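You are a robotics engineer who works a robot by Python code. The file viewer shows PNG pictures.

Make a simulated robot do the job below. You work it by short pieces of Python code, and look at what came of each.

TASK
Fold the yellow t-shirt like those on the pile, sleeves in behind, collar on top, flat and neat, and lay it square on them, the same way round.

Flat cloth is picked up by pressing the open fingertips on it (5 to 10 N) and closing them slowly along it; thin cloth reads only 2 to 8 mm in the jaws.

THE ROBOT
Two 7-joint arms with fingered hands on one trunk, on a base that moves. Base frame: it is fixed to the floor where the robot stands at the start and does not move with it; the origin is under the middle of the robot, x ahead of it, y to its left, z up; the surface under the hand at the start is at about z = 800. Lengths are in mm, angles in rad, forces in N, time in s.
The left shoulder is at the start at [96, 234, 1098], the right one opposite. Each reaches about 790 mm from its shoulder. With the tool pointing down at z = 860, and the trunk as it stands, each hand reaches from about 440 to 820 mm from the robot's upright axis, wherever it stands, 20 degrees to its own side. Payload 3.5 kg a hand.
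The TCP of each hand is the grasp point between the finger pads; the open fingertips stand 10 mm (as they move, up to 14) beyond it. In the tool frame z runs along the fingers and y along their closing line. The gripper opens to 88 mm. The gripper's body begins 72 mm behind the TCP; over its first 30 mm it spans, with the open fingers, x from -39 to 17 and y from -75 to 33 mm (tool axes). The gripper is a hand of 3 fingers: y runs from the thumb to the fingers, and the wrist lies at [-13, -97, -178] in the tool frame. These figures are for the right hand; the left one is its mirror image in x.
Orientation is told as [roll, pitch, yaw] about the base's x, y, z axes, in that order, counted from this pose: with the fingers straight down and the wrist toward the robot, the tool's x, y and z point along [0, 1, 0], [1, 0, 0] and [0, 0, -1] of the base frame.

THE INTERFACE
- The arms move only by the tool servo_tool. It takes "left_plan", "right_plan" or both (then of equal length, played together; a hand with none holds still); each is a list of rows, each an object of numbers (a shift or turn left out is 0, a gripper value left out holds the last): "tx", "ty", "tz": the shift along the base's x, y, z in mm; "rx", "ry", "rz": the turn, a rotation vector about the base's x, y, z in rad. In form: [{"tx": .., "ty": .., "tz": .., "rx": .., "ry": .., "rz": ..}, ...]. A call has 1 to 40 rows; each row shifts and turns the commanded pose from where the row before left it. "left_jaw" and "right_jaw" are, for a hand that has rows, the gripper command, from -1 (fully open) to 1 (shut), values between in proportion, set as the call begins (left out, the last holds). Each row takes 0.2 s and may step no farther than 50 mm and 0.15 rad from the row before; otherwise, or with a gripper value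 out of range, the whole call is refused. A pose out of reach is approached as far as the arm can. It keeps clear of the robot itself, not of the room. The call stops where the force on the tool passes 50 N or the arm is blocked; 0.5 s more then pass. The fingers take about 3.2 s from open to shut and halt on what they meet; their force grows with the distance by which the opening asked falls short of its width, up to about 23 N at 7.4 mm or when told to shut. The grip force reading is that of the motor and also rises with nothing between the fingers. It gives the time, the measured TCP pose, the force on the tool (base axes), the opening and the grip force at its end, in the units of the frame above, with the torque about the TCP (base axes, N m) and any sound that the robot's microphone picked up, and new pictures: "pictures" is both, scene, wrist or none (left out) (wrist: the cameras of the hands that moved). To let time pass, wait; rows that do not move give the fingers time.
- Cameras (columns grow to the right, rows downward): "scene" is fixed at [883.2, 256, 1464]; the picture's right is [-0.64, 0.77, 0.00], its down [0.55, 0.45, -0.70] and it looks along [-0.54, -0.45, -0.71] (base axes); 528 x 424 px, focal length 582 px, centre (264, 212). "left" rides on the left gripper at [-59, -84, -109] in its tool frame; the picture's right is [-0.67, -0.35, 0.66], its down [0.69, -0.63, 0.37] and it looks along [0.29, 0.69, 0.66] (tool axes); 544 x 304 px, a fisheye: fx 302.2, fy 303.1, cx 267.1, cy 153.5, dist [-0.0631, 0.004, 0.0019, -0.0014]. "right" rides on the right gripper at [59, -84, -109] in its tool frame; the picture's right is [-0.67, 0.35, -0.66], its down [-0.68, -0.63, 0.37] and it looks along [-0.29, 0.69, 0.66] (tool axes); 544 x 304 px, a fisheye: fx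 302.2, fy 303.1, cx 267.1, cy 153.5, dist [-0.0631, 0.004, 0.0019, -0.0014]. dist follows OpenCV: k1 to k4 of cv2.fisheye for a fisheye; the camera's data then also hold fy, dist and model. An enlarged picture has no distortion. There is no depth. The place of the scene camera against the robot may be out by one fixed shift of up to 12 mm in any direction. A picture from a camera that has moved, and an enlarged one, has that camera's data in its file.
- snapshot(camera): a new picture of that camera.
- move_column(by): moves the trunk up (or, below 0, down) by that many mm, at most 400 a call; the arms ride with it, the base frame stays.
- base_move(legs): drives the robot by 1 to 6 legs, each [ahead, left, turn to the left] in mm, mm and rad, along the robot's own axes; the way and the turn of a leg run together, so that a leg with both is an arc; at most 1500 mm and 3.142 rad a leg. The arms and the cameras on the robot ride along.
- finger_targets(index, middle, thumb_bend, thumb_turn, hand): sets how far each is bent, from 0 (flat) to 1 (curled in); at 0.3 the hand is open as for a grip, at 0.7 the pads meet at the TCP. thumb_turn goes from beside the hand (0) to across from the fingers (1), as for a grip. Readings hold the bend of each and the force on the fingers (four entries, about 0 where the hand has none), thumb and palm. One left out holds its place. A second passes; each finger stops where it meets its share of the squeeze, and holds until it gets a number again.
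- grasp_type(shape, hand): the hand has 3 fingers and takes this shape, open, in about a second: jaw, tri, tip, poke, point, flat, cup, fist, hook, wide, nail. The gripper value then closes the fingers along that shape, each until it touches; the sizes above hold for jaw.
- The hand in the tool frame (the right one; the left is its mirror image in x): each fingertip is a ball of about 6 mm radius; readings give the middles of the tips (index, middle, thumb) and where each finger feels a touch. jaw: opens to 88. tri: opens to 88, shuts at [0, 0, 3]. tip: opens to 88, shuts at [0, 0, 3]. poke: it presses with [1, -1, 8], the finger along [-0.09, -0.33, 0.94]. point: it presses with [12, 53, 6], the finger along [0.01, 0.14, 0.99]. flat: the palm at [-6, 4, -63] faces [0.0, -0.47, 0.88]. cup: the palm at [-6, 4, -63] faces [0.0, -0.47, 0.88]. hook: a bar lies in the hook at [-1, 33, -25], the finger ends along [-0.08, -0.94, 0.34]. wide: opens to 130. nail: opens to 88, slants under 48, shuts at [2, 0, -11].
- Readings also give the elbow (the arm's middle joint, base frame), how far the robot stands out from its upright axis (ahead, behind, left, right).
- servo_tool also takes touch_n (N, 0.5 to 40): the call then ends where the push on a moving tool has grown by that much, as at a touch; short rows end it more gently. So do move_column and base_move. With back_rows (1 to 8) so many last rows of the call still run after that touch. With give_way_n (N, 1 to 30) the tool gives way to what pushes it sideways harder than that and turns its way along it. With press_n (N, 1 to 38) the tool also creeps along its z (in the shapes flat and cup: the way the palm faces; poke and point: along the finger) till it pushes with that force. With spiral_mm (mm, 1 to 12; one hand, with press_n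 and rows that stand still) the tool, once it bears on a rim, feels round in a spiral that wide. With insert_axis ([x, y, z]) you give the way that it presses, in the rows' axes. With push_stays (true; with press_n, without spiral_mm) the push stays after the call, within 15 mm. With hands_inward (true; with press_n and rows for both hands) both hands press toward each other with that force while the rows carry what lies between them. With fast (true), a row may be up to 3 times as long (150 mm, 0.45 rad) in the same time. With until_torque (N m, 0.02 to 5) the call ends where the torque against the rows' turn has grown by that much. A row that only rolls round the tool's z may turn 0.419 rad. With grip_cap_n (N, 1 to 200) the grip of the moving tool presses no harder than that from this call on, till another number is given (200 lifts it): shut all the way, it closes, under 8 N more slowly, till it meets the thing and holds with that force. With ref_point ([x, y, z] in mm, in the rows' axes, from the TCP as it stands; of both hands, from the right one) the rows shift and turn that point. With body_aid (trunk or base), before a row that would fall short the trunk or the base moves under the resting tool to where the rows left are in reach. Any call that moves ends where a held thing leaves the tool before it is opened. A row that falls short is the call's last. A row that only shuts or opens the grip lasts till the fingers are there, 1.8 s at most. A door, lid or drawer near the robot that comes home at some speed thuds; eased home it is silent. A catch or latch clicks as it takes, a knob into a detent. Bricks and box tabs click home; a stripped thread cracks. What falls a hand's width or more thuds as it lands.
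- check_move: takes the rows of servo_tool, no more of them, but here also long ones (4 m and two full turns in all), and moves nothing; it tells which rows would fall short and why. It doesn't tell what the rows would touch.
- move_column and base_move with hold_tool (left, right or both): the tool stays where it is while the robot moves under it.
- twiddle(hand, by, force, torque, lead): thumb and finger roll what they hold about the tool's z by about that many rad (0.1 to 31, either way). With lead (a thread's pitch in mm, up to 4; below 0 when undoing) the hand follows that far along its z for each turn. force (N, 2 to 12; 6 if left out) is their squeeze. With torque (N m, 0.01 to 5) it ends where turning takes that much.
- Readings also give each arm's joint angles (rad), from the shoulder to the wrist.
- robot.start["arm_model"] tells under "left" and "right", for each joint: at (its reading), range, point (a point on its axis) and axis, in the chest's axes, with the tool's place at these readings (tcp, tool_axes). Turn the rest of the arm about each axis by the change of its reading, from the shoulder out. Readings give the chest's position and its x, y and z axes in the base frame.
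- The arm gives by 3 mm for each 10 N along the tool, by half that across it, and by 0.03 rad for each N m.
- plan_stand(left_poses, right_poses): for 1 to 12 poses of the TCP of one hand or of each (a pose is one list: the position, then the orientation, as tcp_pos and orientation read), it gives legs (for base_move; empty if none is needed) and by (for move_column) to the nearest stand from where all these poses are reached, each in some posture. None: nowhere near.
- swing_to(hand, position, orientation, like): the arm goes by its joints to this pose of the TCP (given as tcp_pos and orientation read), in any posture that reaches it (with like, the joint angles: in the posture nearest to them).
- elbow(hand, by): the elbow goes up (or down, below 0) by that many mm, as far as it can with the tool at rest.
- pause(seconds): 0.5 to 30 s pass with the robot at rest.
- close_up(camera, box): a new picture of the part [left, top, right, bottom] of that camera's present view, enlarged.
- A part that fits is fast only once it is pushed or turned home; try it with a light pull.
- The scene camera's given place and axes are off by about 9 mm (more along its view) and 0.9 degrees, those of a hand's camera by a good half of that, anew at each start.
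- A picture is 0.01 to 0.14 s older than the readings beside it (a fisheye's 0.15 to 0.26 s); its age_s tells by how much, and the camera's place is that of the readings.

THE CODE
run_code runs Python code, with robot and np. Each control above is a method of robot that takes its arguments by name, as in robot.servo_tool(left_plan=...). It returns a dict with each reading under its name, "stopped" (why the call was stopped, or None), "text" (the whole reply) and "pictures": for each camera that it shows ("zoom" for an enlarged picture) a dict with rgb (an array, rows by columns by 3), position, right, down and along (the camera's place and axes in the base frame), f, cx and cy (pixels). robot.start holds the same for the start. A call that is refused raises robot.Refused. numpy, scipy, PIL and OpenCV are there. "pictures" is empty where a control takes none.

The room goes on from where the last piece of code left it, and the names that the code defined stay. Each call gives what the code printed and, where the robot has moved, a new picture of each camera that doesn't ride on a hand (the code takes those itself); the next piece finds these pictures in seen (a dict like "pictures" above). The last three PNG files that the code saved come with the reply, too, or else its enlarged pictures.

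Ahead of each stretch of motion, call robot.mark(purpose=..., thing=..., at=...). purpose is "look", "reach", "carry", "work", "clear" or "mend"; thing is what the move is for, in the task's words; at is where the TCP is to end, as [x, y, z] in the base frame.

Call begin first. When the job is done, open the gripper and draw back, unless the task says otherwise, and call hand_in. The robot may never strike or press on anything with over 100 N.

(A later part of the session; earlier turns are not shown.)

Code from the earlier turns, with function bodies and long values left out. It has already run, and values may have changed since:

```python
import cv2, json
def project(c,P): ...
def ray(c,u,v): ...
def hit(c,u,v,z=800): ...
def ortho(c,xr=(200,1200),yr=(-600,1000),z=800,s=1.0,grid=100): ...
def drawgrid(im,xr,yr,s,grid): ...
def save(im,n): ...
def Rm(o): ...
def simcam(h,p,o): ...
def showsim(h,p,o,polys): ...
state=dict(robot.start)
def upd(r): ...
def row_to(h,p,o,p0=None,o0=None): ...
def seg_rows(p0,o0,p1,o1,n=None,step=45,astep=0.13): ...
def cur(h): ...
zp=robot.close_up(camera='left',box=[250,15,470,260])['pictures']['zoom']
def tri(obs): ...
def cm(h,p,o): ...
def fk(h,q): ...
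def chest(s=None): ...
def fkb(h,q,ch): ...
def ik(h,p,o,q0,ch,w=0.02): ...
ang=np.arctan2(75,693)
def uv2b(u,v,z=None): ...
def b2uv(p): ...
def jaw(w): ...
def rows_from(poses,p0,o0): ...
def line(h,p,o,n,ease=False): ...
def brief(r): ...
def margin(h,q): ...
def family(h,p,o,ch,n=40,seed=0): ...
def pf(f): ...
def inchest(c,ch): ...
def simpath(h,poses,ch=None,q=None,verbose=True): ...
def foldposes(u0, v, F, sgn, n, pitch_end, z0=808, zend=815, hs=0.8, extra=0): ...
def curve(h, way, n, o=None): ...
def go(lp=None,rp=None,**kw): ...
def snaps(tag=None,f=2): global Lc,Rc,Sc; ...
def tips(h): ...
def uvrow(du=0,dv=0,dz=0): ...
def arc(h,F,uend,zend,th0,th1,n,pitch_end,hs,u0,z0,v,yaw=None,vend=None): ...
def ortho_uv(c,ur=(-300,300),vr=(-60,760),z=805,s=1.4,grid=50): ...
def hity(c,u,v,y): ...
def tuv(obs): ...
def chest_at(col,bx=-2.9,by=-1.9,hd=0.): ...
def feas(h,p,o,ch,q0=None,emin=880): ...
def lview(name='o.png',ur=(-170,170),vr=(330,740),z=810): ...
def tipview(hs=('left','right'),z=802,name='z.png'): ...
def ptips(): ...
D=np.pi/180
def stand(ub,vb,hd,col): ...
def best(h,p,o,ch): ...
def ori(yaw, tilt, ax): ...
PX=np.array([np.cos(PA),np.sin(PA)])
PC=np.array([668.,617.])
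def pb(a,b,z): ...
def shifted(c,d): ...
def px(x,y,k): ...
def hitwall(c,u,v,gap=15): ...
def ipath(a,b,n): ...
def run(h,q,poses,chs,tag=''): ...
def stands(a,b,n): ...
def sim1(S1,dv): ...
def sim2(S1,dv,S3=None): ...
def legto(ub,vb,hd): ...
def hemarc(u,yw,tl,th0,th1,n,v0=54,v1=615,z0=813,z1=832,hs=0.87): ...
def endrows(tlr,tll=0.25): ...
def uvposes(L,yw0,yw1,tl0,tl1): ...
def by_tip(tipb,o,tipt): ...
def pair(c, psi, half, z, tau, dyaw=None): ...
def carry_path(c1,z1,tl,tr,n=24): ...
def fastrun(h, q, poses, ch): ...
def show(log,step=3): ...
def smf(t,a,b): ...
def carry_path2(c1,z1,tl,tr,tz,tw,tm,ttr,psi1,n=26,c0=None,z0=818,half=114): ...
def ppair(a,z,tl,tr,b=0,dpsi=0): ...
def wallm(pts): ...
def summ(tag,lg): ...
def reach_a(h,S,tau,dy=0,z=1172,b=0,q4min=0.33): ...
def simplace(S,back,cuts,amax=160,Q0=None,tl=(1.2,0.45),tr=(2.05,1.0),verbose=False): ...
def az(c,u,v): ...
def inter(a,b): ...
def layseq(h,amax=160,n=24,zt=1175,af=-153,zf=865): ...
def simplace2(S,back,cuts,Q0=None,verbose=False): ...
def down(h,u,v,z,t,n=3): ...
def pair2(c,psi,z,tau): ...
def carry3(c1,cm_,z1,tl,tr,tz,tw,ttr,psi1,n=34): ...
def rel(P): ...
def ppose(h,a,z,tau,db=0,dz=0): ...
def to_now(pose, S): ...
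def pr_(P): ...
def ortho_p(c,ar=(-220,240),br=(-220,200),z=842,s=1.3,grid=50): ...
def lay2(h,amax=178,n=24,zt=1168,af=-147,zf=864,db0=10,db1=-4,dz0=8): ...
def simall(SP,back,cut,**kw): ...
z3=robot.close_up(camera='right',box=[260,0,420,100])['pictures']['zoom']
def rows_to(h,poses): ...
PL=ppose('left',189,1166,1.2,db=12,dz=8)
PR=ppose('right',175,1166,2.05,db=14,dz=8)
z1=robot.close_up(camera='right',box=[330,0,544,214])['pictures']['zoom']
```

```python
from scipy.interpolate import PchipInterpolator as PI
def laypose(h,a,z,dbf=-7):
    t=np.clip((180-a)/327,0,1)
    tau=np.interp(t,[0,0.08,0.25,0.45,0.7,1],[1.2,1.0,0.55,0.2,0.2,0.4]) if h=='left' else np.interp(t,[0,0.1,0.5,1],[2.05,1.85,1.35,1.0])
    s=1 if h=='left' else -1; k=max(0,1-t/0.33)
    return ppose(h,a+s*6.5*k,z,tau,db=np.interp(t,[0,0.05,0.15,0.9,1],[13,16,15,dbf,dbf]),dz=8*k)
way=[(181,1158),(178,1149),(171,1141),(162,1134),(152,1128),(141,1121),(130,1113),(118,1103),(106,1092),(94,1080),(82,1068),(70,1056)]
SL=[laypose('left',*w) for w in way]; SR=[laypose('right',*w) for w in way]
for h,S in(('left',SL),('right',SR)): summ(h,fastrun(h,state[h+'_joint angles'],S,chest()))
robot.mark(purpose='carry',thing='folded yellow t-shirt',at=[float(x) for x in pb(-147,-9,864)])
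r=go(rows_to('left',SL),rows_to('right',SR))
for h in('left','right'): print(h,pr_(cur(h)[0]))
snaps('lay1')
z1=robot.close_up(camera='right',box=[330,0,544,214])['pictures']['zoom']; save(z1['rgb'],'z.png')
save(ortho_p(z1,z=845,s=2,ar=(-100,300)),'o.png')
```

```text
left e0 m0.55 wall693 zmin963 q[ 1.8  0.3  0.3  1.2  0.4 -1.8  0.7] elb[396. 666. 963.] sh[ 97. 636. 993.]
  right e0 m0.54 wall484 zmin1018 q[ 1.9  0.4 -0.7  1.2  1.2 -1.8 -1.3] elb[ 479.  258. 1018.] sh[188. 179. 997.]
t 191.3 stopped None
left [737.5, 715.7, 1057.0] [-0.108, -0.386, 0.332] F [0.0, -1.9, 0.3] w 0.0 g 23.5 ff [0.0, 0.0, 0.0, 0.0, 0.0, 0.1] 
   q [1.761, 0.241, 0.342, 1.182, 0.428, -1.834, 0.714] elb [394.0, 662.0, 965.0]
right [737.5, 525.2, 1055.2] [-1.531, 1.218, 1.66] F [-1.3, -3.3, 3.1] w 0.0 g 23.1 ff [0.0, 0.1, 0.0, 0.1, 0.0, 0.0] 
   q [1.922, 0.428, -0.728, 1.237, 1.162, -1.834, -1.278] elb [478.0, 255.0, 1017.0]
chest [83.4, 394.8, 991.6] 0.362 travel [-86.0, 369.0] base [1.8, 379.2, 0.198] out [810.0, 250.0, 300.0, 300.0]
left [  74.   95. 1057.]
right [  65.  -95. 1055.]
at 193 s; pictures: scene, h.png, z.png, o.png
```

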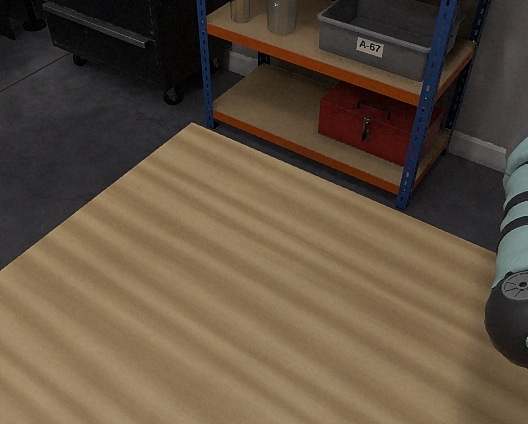

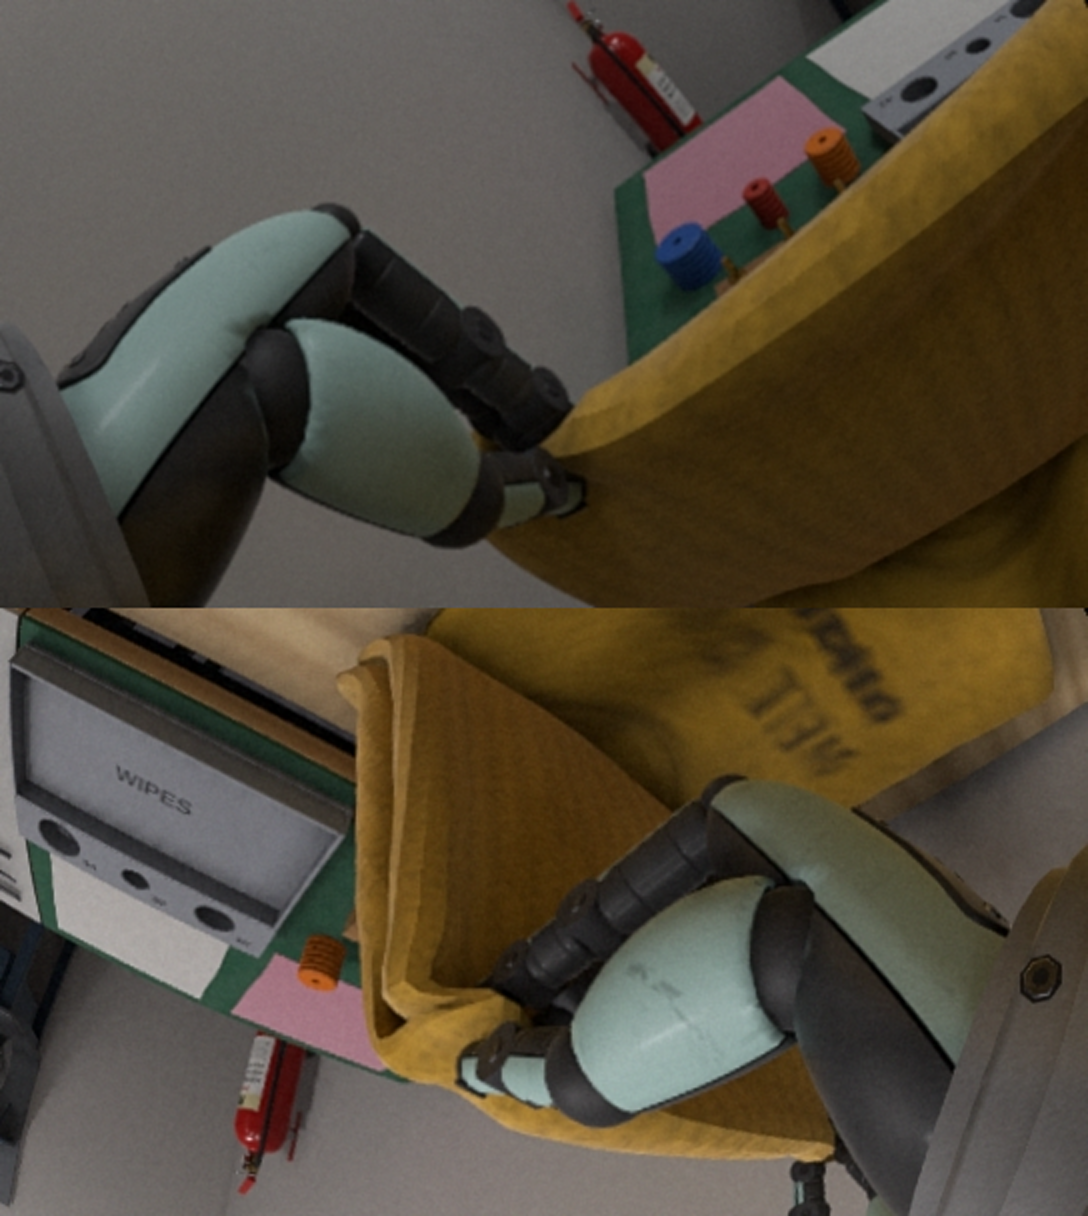

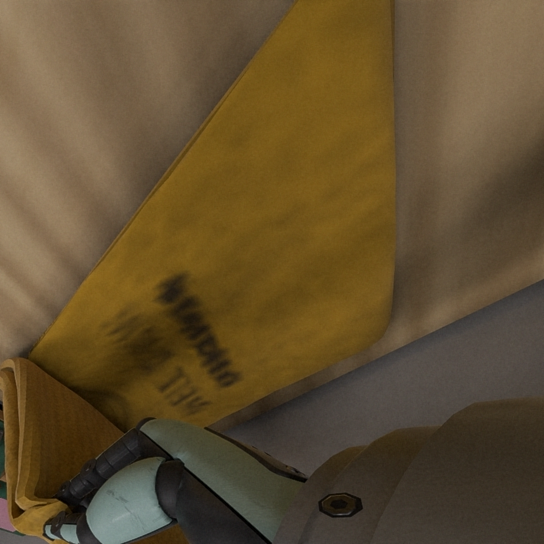

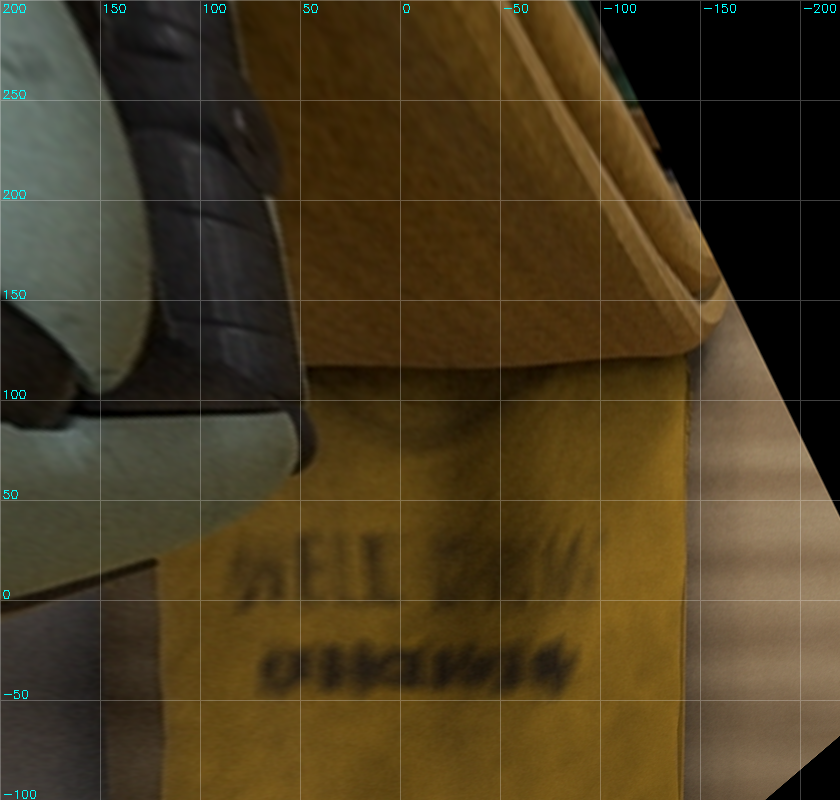

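```python
z2=robot.close_up(camera='right',box=[150,0,250,100])['pictures']['zoom']
z3=robot.close_up(camera='left',box=[240,200,544,304])['pictures']['zoom']
print(z3['rgb'].shape)
z4=robot.close_up(camera='left',box=[250,150,404,304])['pictures']['zoom']
save(np.hstack([z2['rgb'],z4['rgb']]),'z.png'); save(z3['rgb'],'z3.png')
save(np.hstack([ortho_p(z1,z=845,s=1.5,ar=(-220,260)),ortho_p(Lc,z=845,s=1.5,ar=(-220,260))]),'o.png')
```

```text
(544, 544, 3)
at 196 s; pictures: z.png, z3.png, o.png
```

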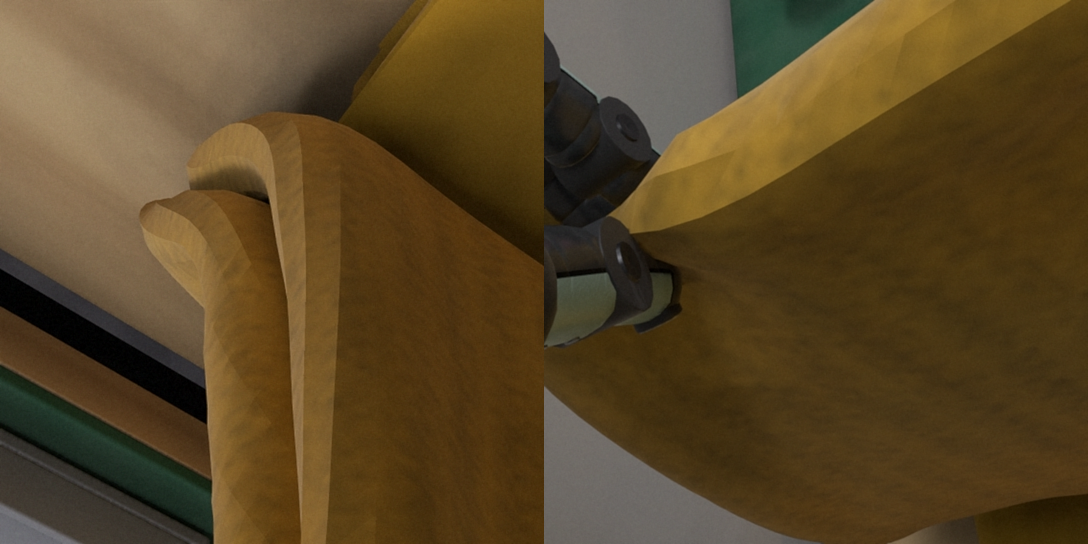

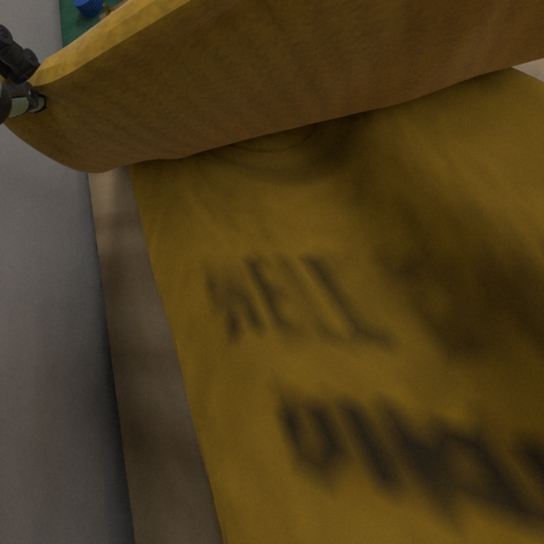

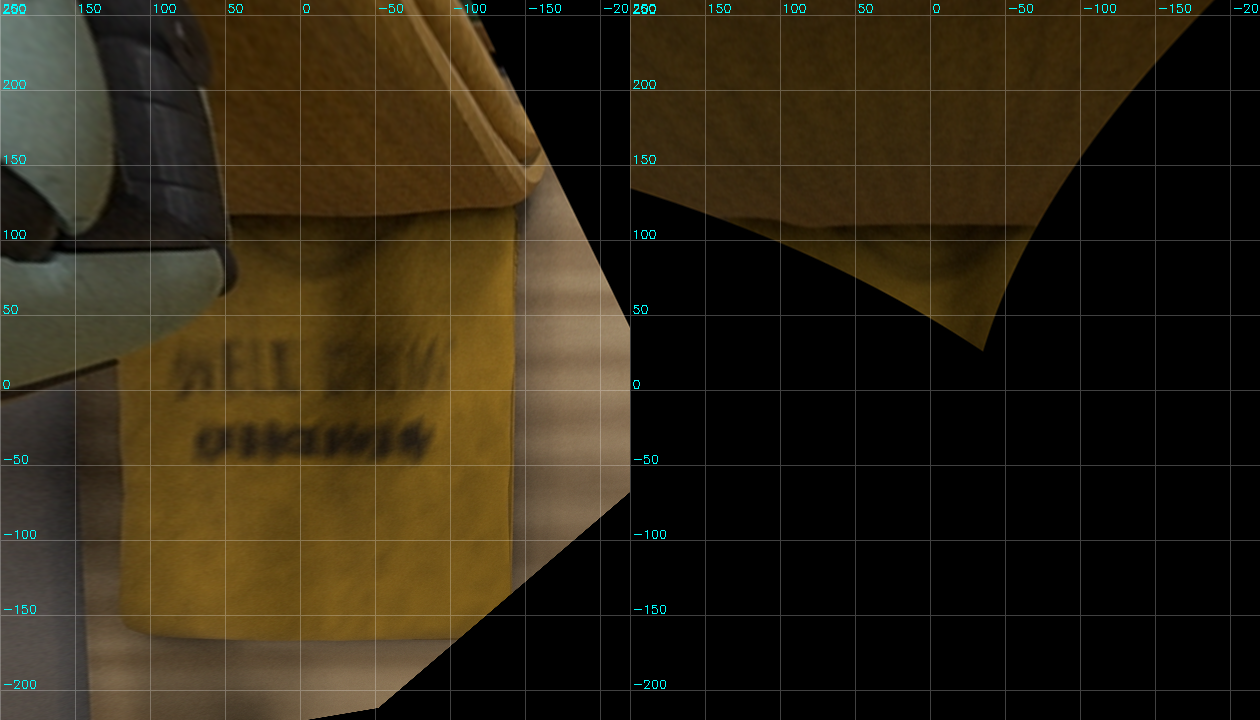

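```python
save(ortho_p(z3,z=845,s=2.2,ar=(-120,260)),'o.png')
print(pr_(z3['position']),pr_(z2['position']))
for nm,(u,v) in dict(pL1=(131,168),pL2=(160,305),pL3=(224,540),pR=(513,68),pR2=(543,82),shL=(88,173),shL2=(60,163)).items(): print(nm,[pr_(hit(z3,u,v,z)).tolist() for z in (843,855,870)])
for nm,(u,v) in dict(pR=(342,120),pR2=(432,0),hemR=(190,162),hemR2=(240,122),hemR3=(285,112),colR=(140,210)).items(): print(nm,[pr_(hit(z2,u,v,z)).tolist() for z in (830,843,855,870)])
```

```text
[ -29.   16. 1132.] [ -43. -180. 1116.]
pL1 [[111.0, 133.0, 843.0], [105.0, 128.0, 855.0], [98.0, 122.0, 870.0]]
pL2 [[8.0, 136.0, 843.0], [7.0, 131.0, 855.0], [5.0, 124.0, 870.0]]
pL3 [[-72.0, 130.0, 843.0], [-70.0, 126.0, 855.0], [-68.0, 120.0, 870.0]]
pR [[115.0, -132.0, 843.0], [109.0, -126.0, 855.0], [101.0, -118.0, 870.0]]
pR2 [[103.0, -132.0, 843.0], [97.0, -126.0, 855.0], [90.0, -118.0, 870.0]]
shL [[117.0, 189.0, 843.0], [111.0, 182.0, 855.0], [103.0, 173.0, 870.0]]
shL2 [[139.0, 232.0, 843.0], [132.0, 223.0, 855.0], [123.0, 212.0, 870.0]]
pR [[132.0, -140.0, 830.0], [124.0, -142.0, 843.0], [117.0, -144.0, 855.0], [108.0, -146.0, 870.0]]
pR2 [[96.0, -140.0, 830.0], [90.0, -142.0, 843.0], [84.0, -143.0, 855.0], [76.0, -146.0, 870.0]]
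hemR [[168.0, -162.0, 830.0], [158.0, -163.0, 843.0], [149.0, -163.0, 855.0], [138.0, -164.0, 870.0]]
hemR2 [[150.0, -158.0, 830.0], [141.0, -159.0, 843.0], [133.0, -160.0, 855.0], [123.0, -161.0, 870.0]]
hemR3 [[140.0, -151.0, 830.0], [132.0, -152.0, 843.0], [124.0, -154.0, 855.0], [115.0, -155.0, 870.0]]
colR [[189.0, -165.0, 830.0], [178.0, -166.0, 843.0], [169.0, -167.0, 855.0], [156.0, -167.0, 870.0]]
at 196 s; pictures: o.png
```

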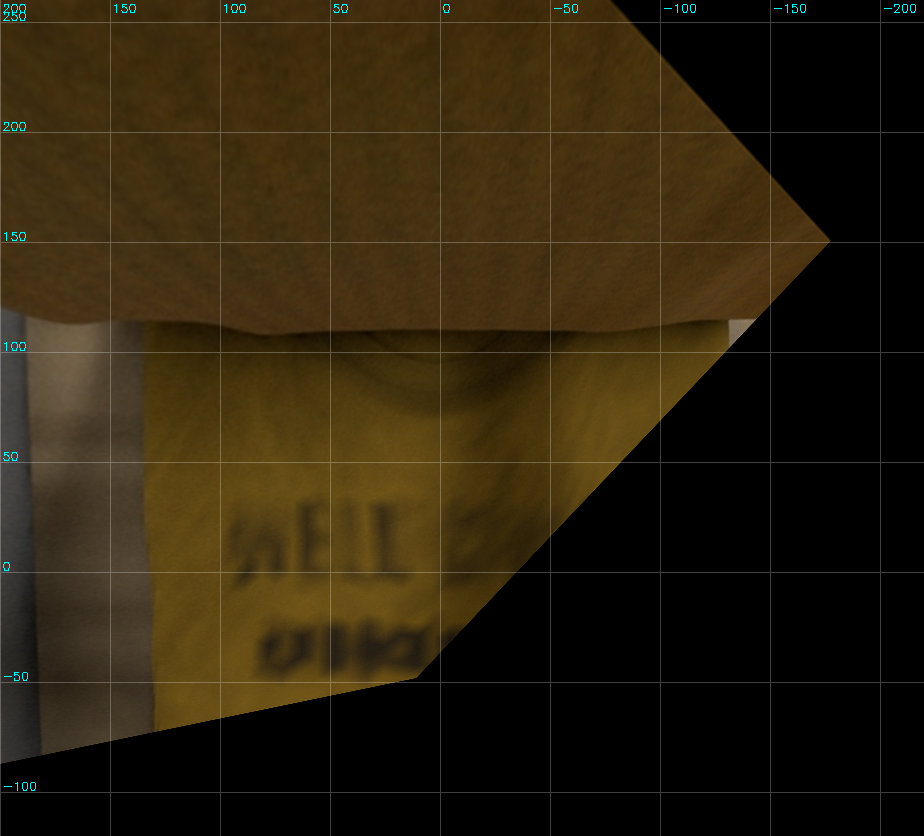

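```python
for P in (pb(65,-95,1055),pb(65,-140,1070),pb(75,-145,1000),pb(85,-150,920),pb(140,-155,855)): print(project(Lc,P).round(),project(Rc,P).round())
z5=robot.close_up(camera='left',box=[240,0,544,304])['pictures']['zoom']
z6=robot.close_up(camera='right',box=[100,0,404,304])['pictures']['zoom']
save(cv2.resize(np.hstack([z5['rgb'],z6['rgb']]),None,fx=1.4,fy=1.4,interpolation=cv2.INTER_CUBIC),'z.png')
```

```text
[580.  20.] [262. 208.]
[-10000. -10000.] [175. 204.]
[-10000. -10000.] [192.  89.]
[607. 138.] [208.  22.]
[579. 148.] [190.  22.]
at 200 s; pictures: z.png
```

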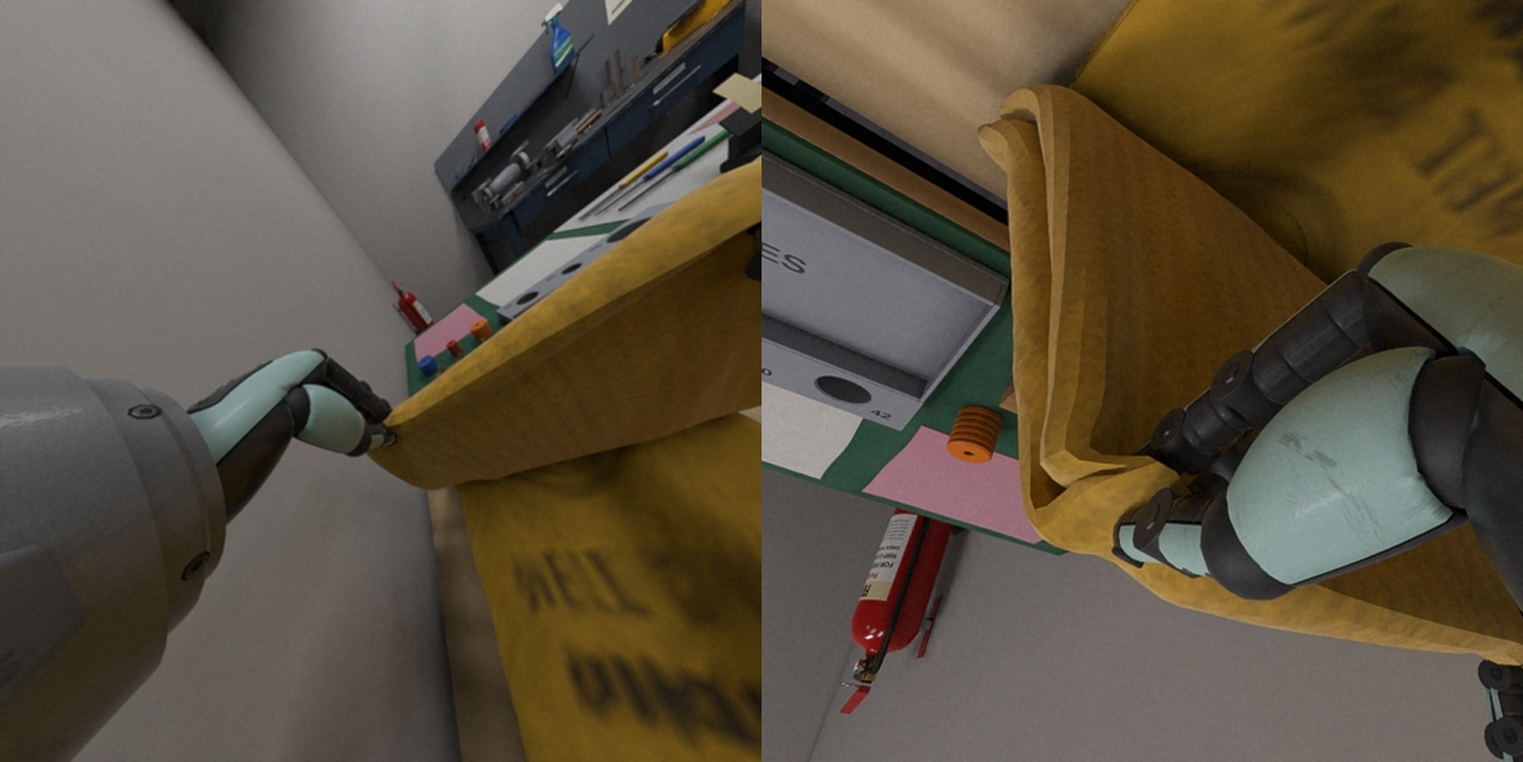

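```python
def hit_a(c,u,v,a):
    d=ray(c,u,v); p=np.array(c['position']); t=(a-(p[:2]-PC)@PX)/(d[:2]@PX); return pr_(p+t*d)
for (u,v) in [(1043,455),(1050,380),(1052,250),(1048,150),(1030,100)]:
    print('hemR',[hit_a(z6,(u-762)/1.4,v/1.4,a).tolist() for a in (55,70,85,100,120)])
for (u,v) in [(1035,535),(1022,450),(1013,300),(1005,180),(982,132)]:
    print('colR',[hit_a(z6,(u-762)/1.4,v/1.4,a).tolist() for a in (70,85,100,120,150)])
for (u,v) in [(0,122),(30,146),(60,163),(88,173),(110,170)]:
    print('hemL',[hit_a(z3,u,v,a).tolist() for a in (55,70,85,100,120)])
```

```text
hemR [[55.0, -138.0, 1066.0], [70.0, -132.0, 1058.0], [85.0, -125.0, 1050.0], [100.0, -119.0, 1043.0], [120.0, -110.0, 1032.0]]
hemR [[55.0, -141.0, 1049.0], [70.0, -135.0, 1039.0], [85.0, -129.0, 1029.0], [100.0, -123.0, 1018.0], [120.0, -115.0, 1005.0]]
hemR [[55.0, -149.0, 1016.0], [70.0, -144.0, 1001.0], [85.0, -139.0, 985.0], [100.0, -134.0, 970.0], [120.0, -128.0, 950.0]]
hemR [[55.0, -158.0, 986.0], [70.0, -154.0, 966.0], [85.0, -151.0, 946.0], [100.0, -147.0, 926.0], [120.0, -143.0, 900.0]]
hemR [[55.0, -166.0, 973.0], [70.0, -164.0, 951.0], [85.0, -162.0, 930.0], [100.0, -160.0, 908.0], [120.0, -157.0, 879.0]]
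colR [[70.0, -129.0, 1076.0], [85.0, -122.0, 1070.0], [100.0, -115.0, 1065.0], [120.0, -106.0, 1058.0], [150.0, -93.0, 1048.0]]
colR [[70.0, -137.0, 1059.0], [85.0, -131.0, 1051.0], [100.0, -125.0, 1044.0], [120.0, -117.0, 1034.0], [150.0, -106.0, 1019.0]]
colR [[70.0, -149.0, 1023.0], [85.0, -145.0, 1010.0], [100.0, -141.0, 998.0], [120.0, -136.0, 981.0], [150.0, -127.0, 957.0]]
colR [[70.0, -162.0, 988.0], [85.0, -159.0, 971.0], [100.0, -157.0, 954.0], [120.0, -153.0, 931.0], [150.0, -149.0, 897.0]]
colR [[70.0, -172.0, 977.0], [85.0, -171.0, 958.0], [100.0, -169.0, 940.0], [120.0, -168.0, 915.0], [150.0, -166.0, 878.0]]
hemL [[55.0, 125.0, 1046.0], [70.0, 145.0, 1031.0], [85.0, 164.0, 1016.0], [100.0, 184.0, 1001.0], [120.0, 210.0, 981.0]]
hemL [[55.0, 128.0, 1015.0], [70.0, 148.0, 995.0], [85.0, 168.0, 974.0], [100.0, 188.0, 953.0], [120.0, 214.0, 926.0]]
hemL [[55.0, 124.0, 987.0], [70.0, 144.0, 961.0], [85.0, 163.0, 935.0], [100.0, 182.0, 910.0], [120.0, 208.0, 875.0]]
hemL [[55.0, 116.0, 965.0], [70.0, 133.0, 935.0], [85.0, 151.0, 906.0], [100.0, 169.0, 876.0], [120.0, 193.0, 837.0]]
hemL [[55.0, 100.0, 962.0], [70.0, 115.0, 932.0], [85.0, 130.0, 901.0], [100.0, 145.0, 871.0], [120.0, 165.0, 831.0]]
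at 200 s; pictures: none, as the robot has not moved
```

```python
def laypose2(h,a,z,da,db):
    t=np.clip((180-a)/327,0,1)
    tau=np.interp(t,[0,0.08,0.25,0.45,0.7,1],[1.2,1.0,0.55,0.2,0.2,0.4]) if h=='left' else np.interp(t,[0,0.1,0.5,1],[2.05,1.85,1.35,1.0])
    s=1 if h=='left' else -1
    return ppose(h,a+s*(da/2-3),z,tau,db=db)
A=np.linspace(70,-12,8)[1:]; ZZ=np.linspace(1056,978,8)[1:]; DA=np.linspace(8,-6,8)[1:]; DB=np.linspace(9,10,8)[1:]
SL=[laypose2('left',*w) for w in zip(A,ZZ,DA,DB)]; SR=[laypose2('right',*w) for w in zip(A,ZZ,DA,DB)]
for h,S in(('left',SL),('right',SR)): summ(h,fastrun(h,state[h+'_joint angles'],S,chest()))
r=go(rows_to('left',SL),rows_to('right',SR))
for h in('left','right'): print(h,pr_(cur(h)[0]))
snaps('lay2')
z2=robot.close_up(camera='right',box=[120,0,330,210])['pictures']['zoom']
z3=robot.close_up(camera='left',box=[220,100,424,304])['pictures']['zoom']
save(np.hstack([z3['rgb'],z2['rgb']]),'z.png')
save(np.hstack([ortho_p(z3,z=848,s=1.5,ar=(-220,260)),ortho_p(z2,z=848,s=1.5,ar=(-220,260))]),'o.png')
```

```text
left e0 m0.43 wall682 zmin892 q[ 1.6  0.   0.5  1.6  0.5 -2.3  0.8] elb[381. 621. 892.] sh[ 95. 636. 990.]
  right e0 m0.70 wall483 zmin978 q[ 1.8  0.4 -0.7  1.5  1.5 -2.2 -0.9] elb[482. 247. 978.] sh[188. 178. 995.]
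t 205.4 stopped None
left [648.4, 712.1, 977.0] [-0.054, -0.194, 0.311] F [1.7, -1.3, 0.7] w 0.0 g 22.3 ff [0.0, 0.0, 0.0, 0.0, 0.0, 0.1] 
   q [1.569, 0.033, 0.485, 1.616, 0.524, -2.339, 0.777] elb [378.0, 621.0, 893.0]
right [664.2, 522.1, 978.6] [-0.862, 1.128, 2.271] F [-1.8, -3.2, 1.9] w 0.0 g 23.0 ff [0.0, 0.0, 0.1, 0.0, 0.0, 0.0] 
   q [1.81, 0.424, -0.726, 1.468, 1.513, -2.175, -0.906] elb [480.0, 246.0, 983.0]
chest [82.9, 394.6, 992.3] 0.361 travel [-86.0, 369.0] base [1.8, 379.2, 0.198] out [730.0, 250.0, 310.0, 300.0]
left [-15.  96. 977.]
right [ -8. -95. 979.]
at 207 s; pictures: scene, h.png, z.png, o.png
```

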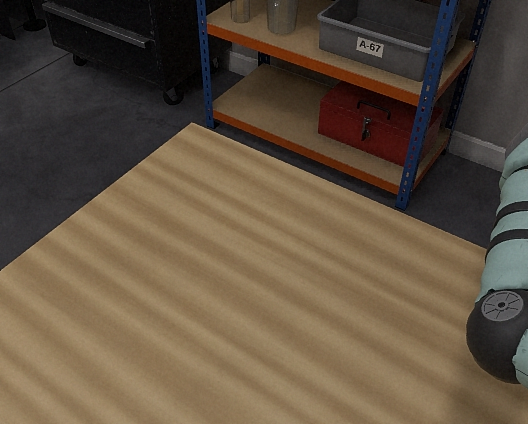

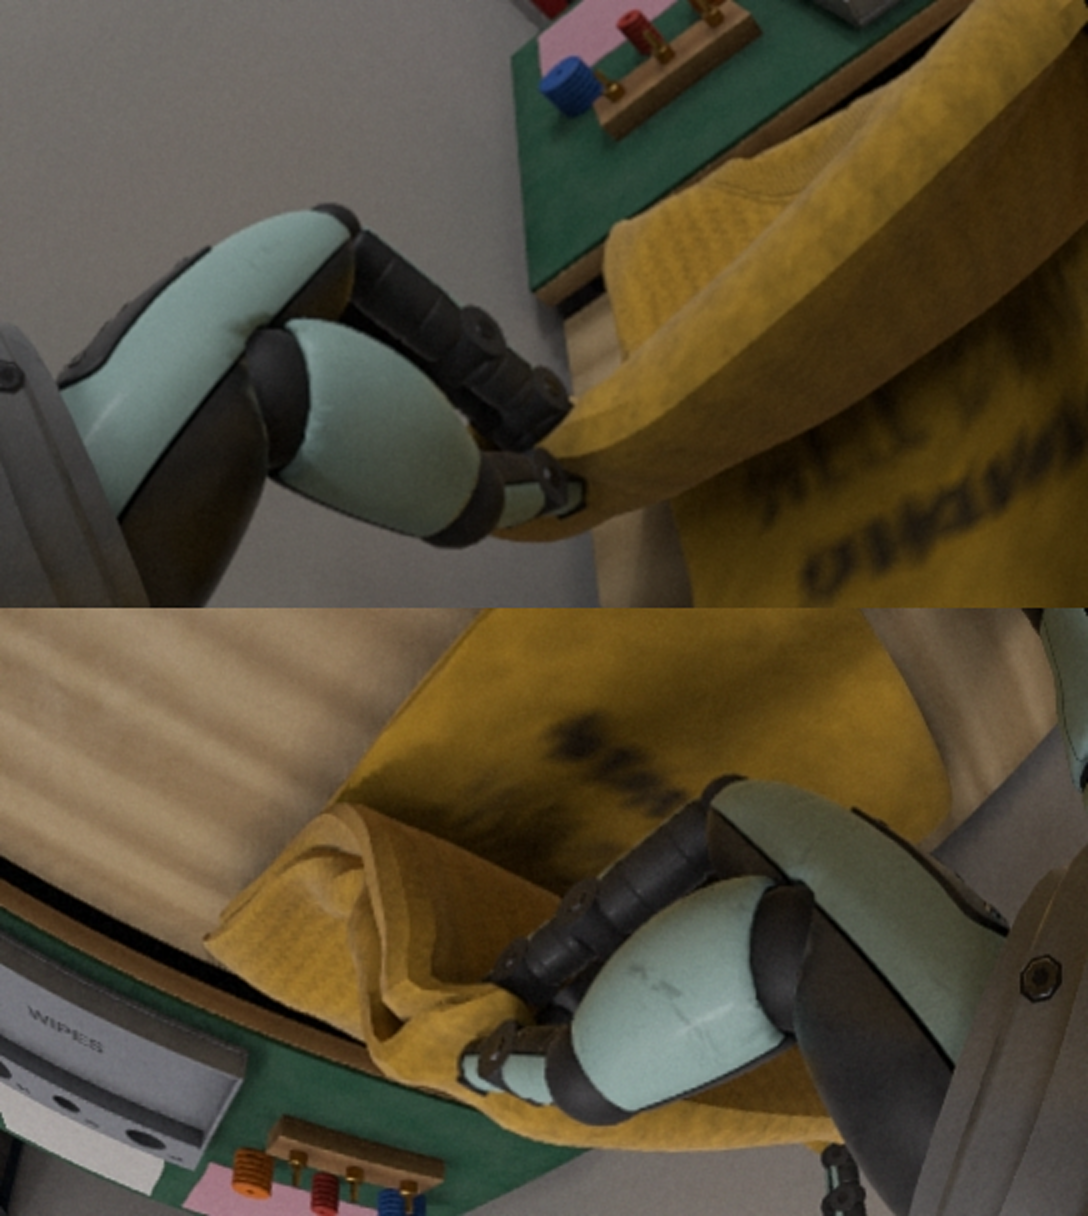

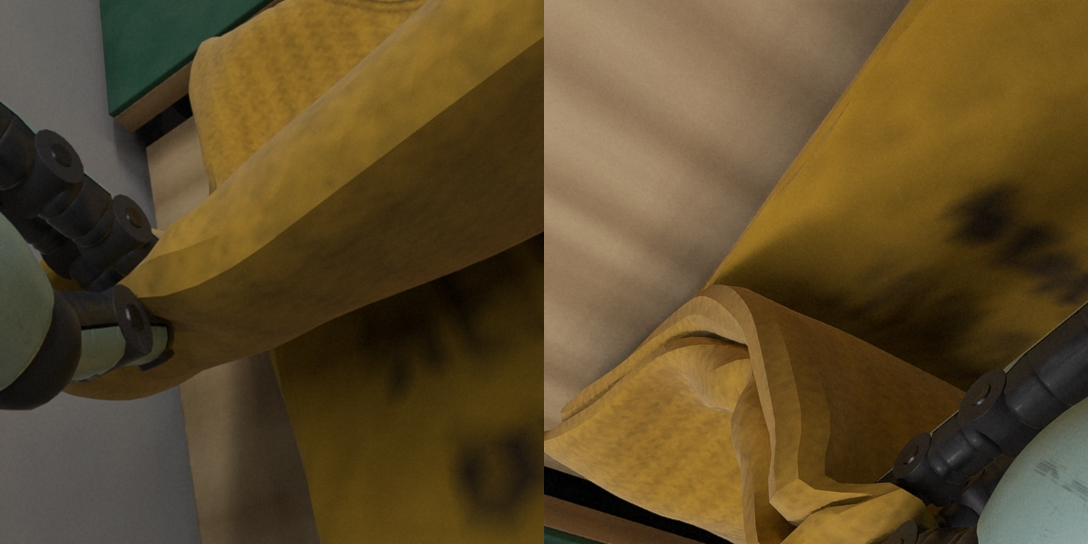

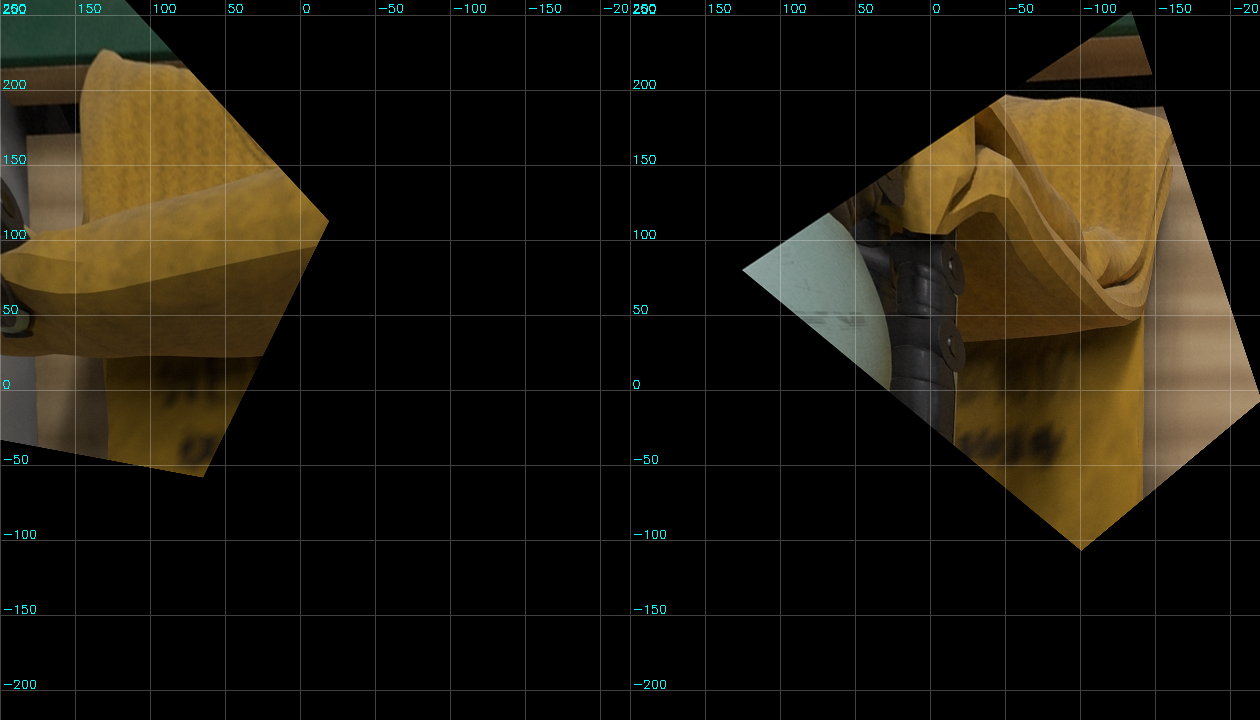

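```python
r=upd(robot.base_move(legs=[legto(-603,723,7)],hold_tool='both')); brief(r)
x,y,th=state['robot x, y, heading']; print(b2uv([x,y]),(th-ang)/D)
for h in('left','right'): print(h,pr_(cur(h)[0]))
e=state['left_elbow']; print('wall',e[1]-0.1*(e[0]-408))
```

```text
t 211.5 stopped None
left [648.0, 712.0, 977.9] [-0.058, -0.189, 0.316] F [-0.2, -1.8, -0.7] w 0.0 g 23.1 ff [0.1, 0.1, 0.0, 0.0, 0.0, 0.1] 
   q [1.649, 0.246, 0.426, 1.21, 0.522, -1.998, 0.661] elb [324.0, 625.0, 932.0]
right [663.7, 523.0, 979.2] [-0.864, 1.126, 2.272] F [-1.4, -2.3, 1.4] w 0.0 g 22.9 ff [0.1, 0.1, 0.0, 0.1, 0.1, 0.0] 
   q [1.936, 0.272, -0.731, 0.995, 1.295, -1.874, -1.225] elb [412.0, 251.0, 1009.0]
chest [29.0, 335.5, 992.3] 0.361 travel [-86.0, 368.0] base [-50.6, 317.2, 0.232] out [800.0, 240.0, 300.0, 300.0]
[-601.89273406  722.15412945] 7.11581966443088
left [-16.  96. 978.]
right [ -9. -94. 979.]
wall 633.4
at 212 s; pictures: scene
```

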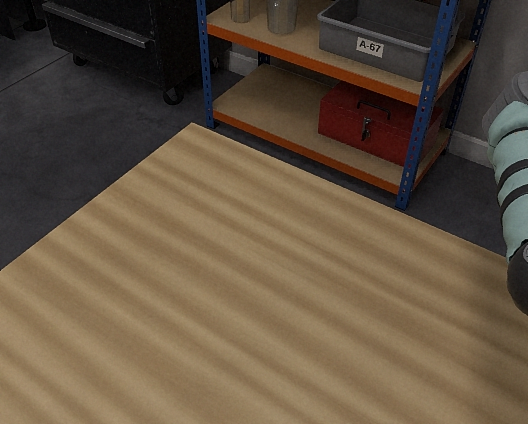

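```python
r=upd(robot.move_column(by=130,hold_tool='both')); brief(r)
for h in('left','right'): print(h,pr_(cur(h)[0]))
e=state['left_elbow']; print('wall',e[1]-0.1*(e[0]-408))
snaps('lay3')
```

```text
t 214.1 stopped None
left [648.0, 712.6, 976.7] [-0.058, -0.189, 0.314] F [-0.1, -1.8, 0.4] w 0.0 g 23.1 ff [0.0, 0.0, 0.1, 0.1, 0.0, 0.1] 
   q [1.302, 0.237, 0.251, 0.845, 0.396, -1.358, 0.499] elb [248.0, 634.0, 1047.0]
right [664.7, 524.1, 977.9] [-0.862, 1.127, 2.274] F [-0.5, -2.5, 3.1] w 0.0 g 23.0 ff [0.0, 0.0, 0.1, 0.0, 0.0, 0.0] 
   q [1.676, 0.014, -0.901, 0.422, 1.075, -1.204, -1.614] elb [324.0, 283.0, 1124.0]
chest [-30.2, 322.2, 1138.9] 0.155 travel [-216.0, 238.0] base [-50.6, 317.2, 0.232] out [800.0, 240.0, 300.0, 310.0]
left [-15.  96. 977.]
right [ -8. -93. 978.]
wall 650.0
at 215 s; pictures: scene, h.png
```

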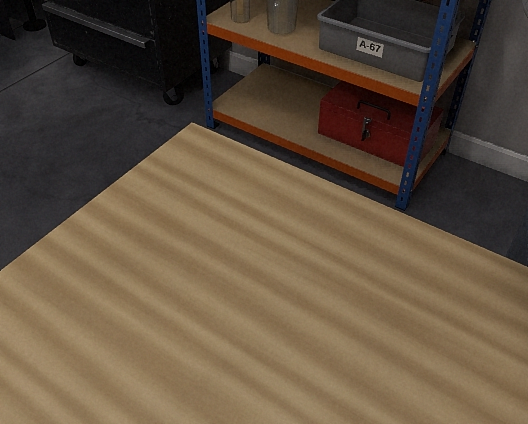

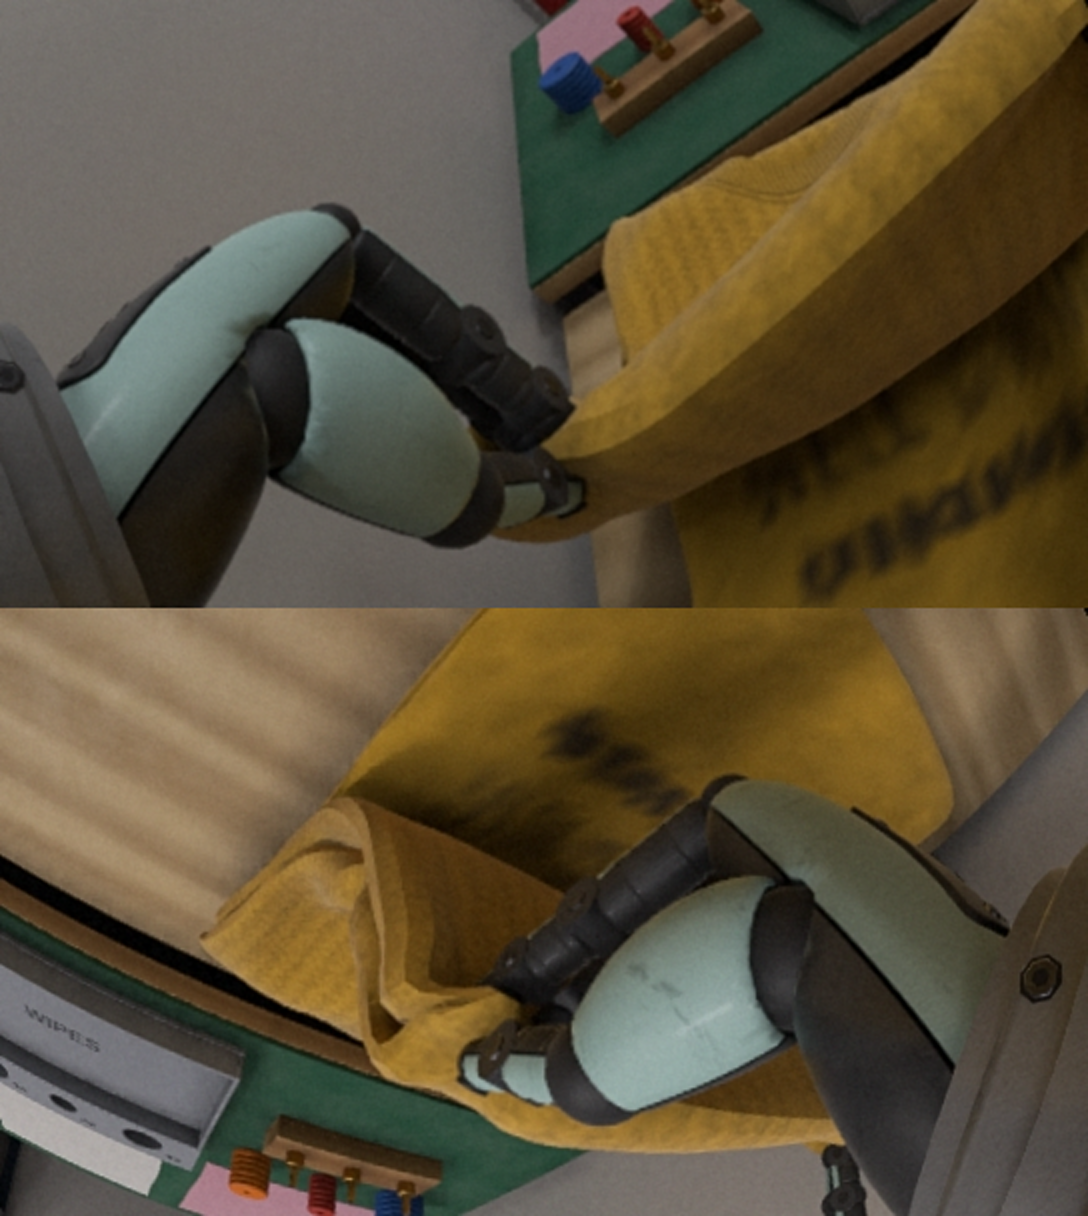

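```python
n=10
A=np.linspace(-12,-116,n+1)[1:]; ZZ=np.linspace(978,888,n+1)[1:]; DA=np.linspace(-6,-8,n+1)[1:]; DB=np.linspace(10,2,n+1)[1:]
SL=[laypose2('left',*w) for w in zip(A,ZZ,DA,DB)]; SR=[laypose2('right',*w) for w in zip(A,ZZ,DA,DB)]
for h,S in(('left',SL),('right',SR)): summ(h,fastrun(h,state[h+'_joint angles'],S+[laypose2(h,-147,864,-6,0)],chest()))
r=go(rows_to('left',SL),rows_to('right',SR))
for h in('left','right'): print(h,pr_(cur(h)[0]))
snaps('lay4')
z2=robot.close_up(camera='right',box=[100,0,404,304])['pictures']['zoom']
z3=robot.close_up(camera='left',box=[220,0,524,304])['pictures']['zoom']
save(np.hstack([z3['rgb'],z2['rgb']]),'z.png')
save(np.hstack([ortho_p(z3,z=850,s=1.5,ar=(-220,260)),ortho_p(z2,z=850,s=1.5,ar=(-220,260))]),'o.png')
```

```text
left e0 m0.48 wall682 zmin872 q[ 0.6  0.1  0.2  1.7  0.4 -1.2  0.4] elb[103. 609. 872.] sh[ -39.  566. 1135.]
  right e0 m0.45 wall483 zmin1018 q[ 1.3  0.2 -0.9  1.1  1.2 -1.6 -1.1] elb[ 334.  211. 1023.] sh[  78.  105. 1145.]
t 217.9 stopped None
left [543.2, 698.9, 888.6] [-0.087, -0.321, 0.325] F [1.8, -0.8, 1.3] w 0.0 g 22.7 ff [0.0, 0.0, 0.0, 0.0, 0.2, 0.0] 
   q [0.719, 0.202, 0.099, 1.576, 0.464, -1.375, 0.606] elb [136.0, 642.0, 901.0]
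right [561.0, 509.5, 890.0] [-0.557, 0.963, 2.541] F [-0.3, -2.0, 1.6] w 0.0 g 22.8 ff [0.0, 0.0, 0.0, 0.0, 0.1, 0.0] 
   q [1.361, 0.157, -0.915, 1.068, 1.168, -1.599, -1.192] elb [339.0, 216.0, 1041.0]
chest [-30.2, 322.0, 1138.6] 0.155 travel [-216.0, 238.0] base [-50.6, 317.2, 0.232] out [690.0, 240.0, 330.0, 300.0]
left [-121.   88.  889.]
right [-112. -102.  890.]
at 220 s; pictures: scene, h.png, z.png, o.png
```

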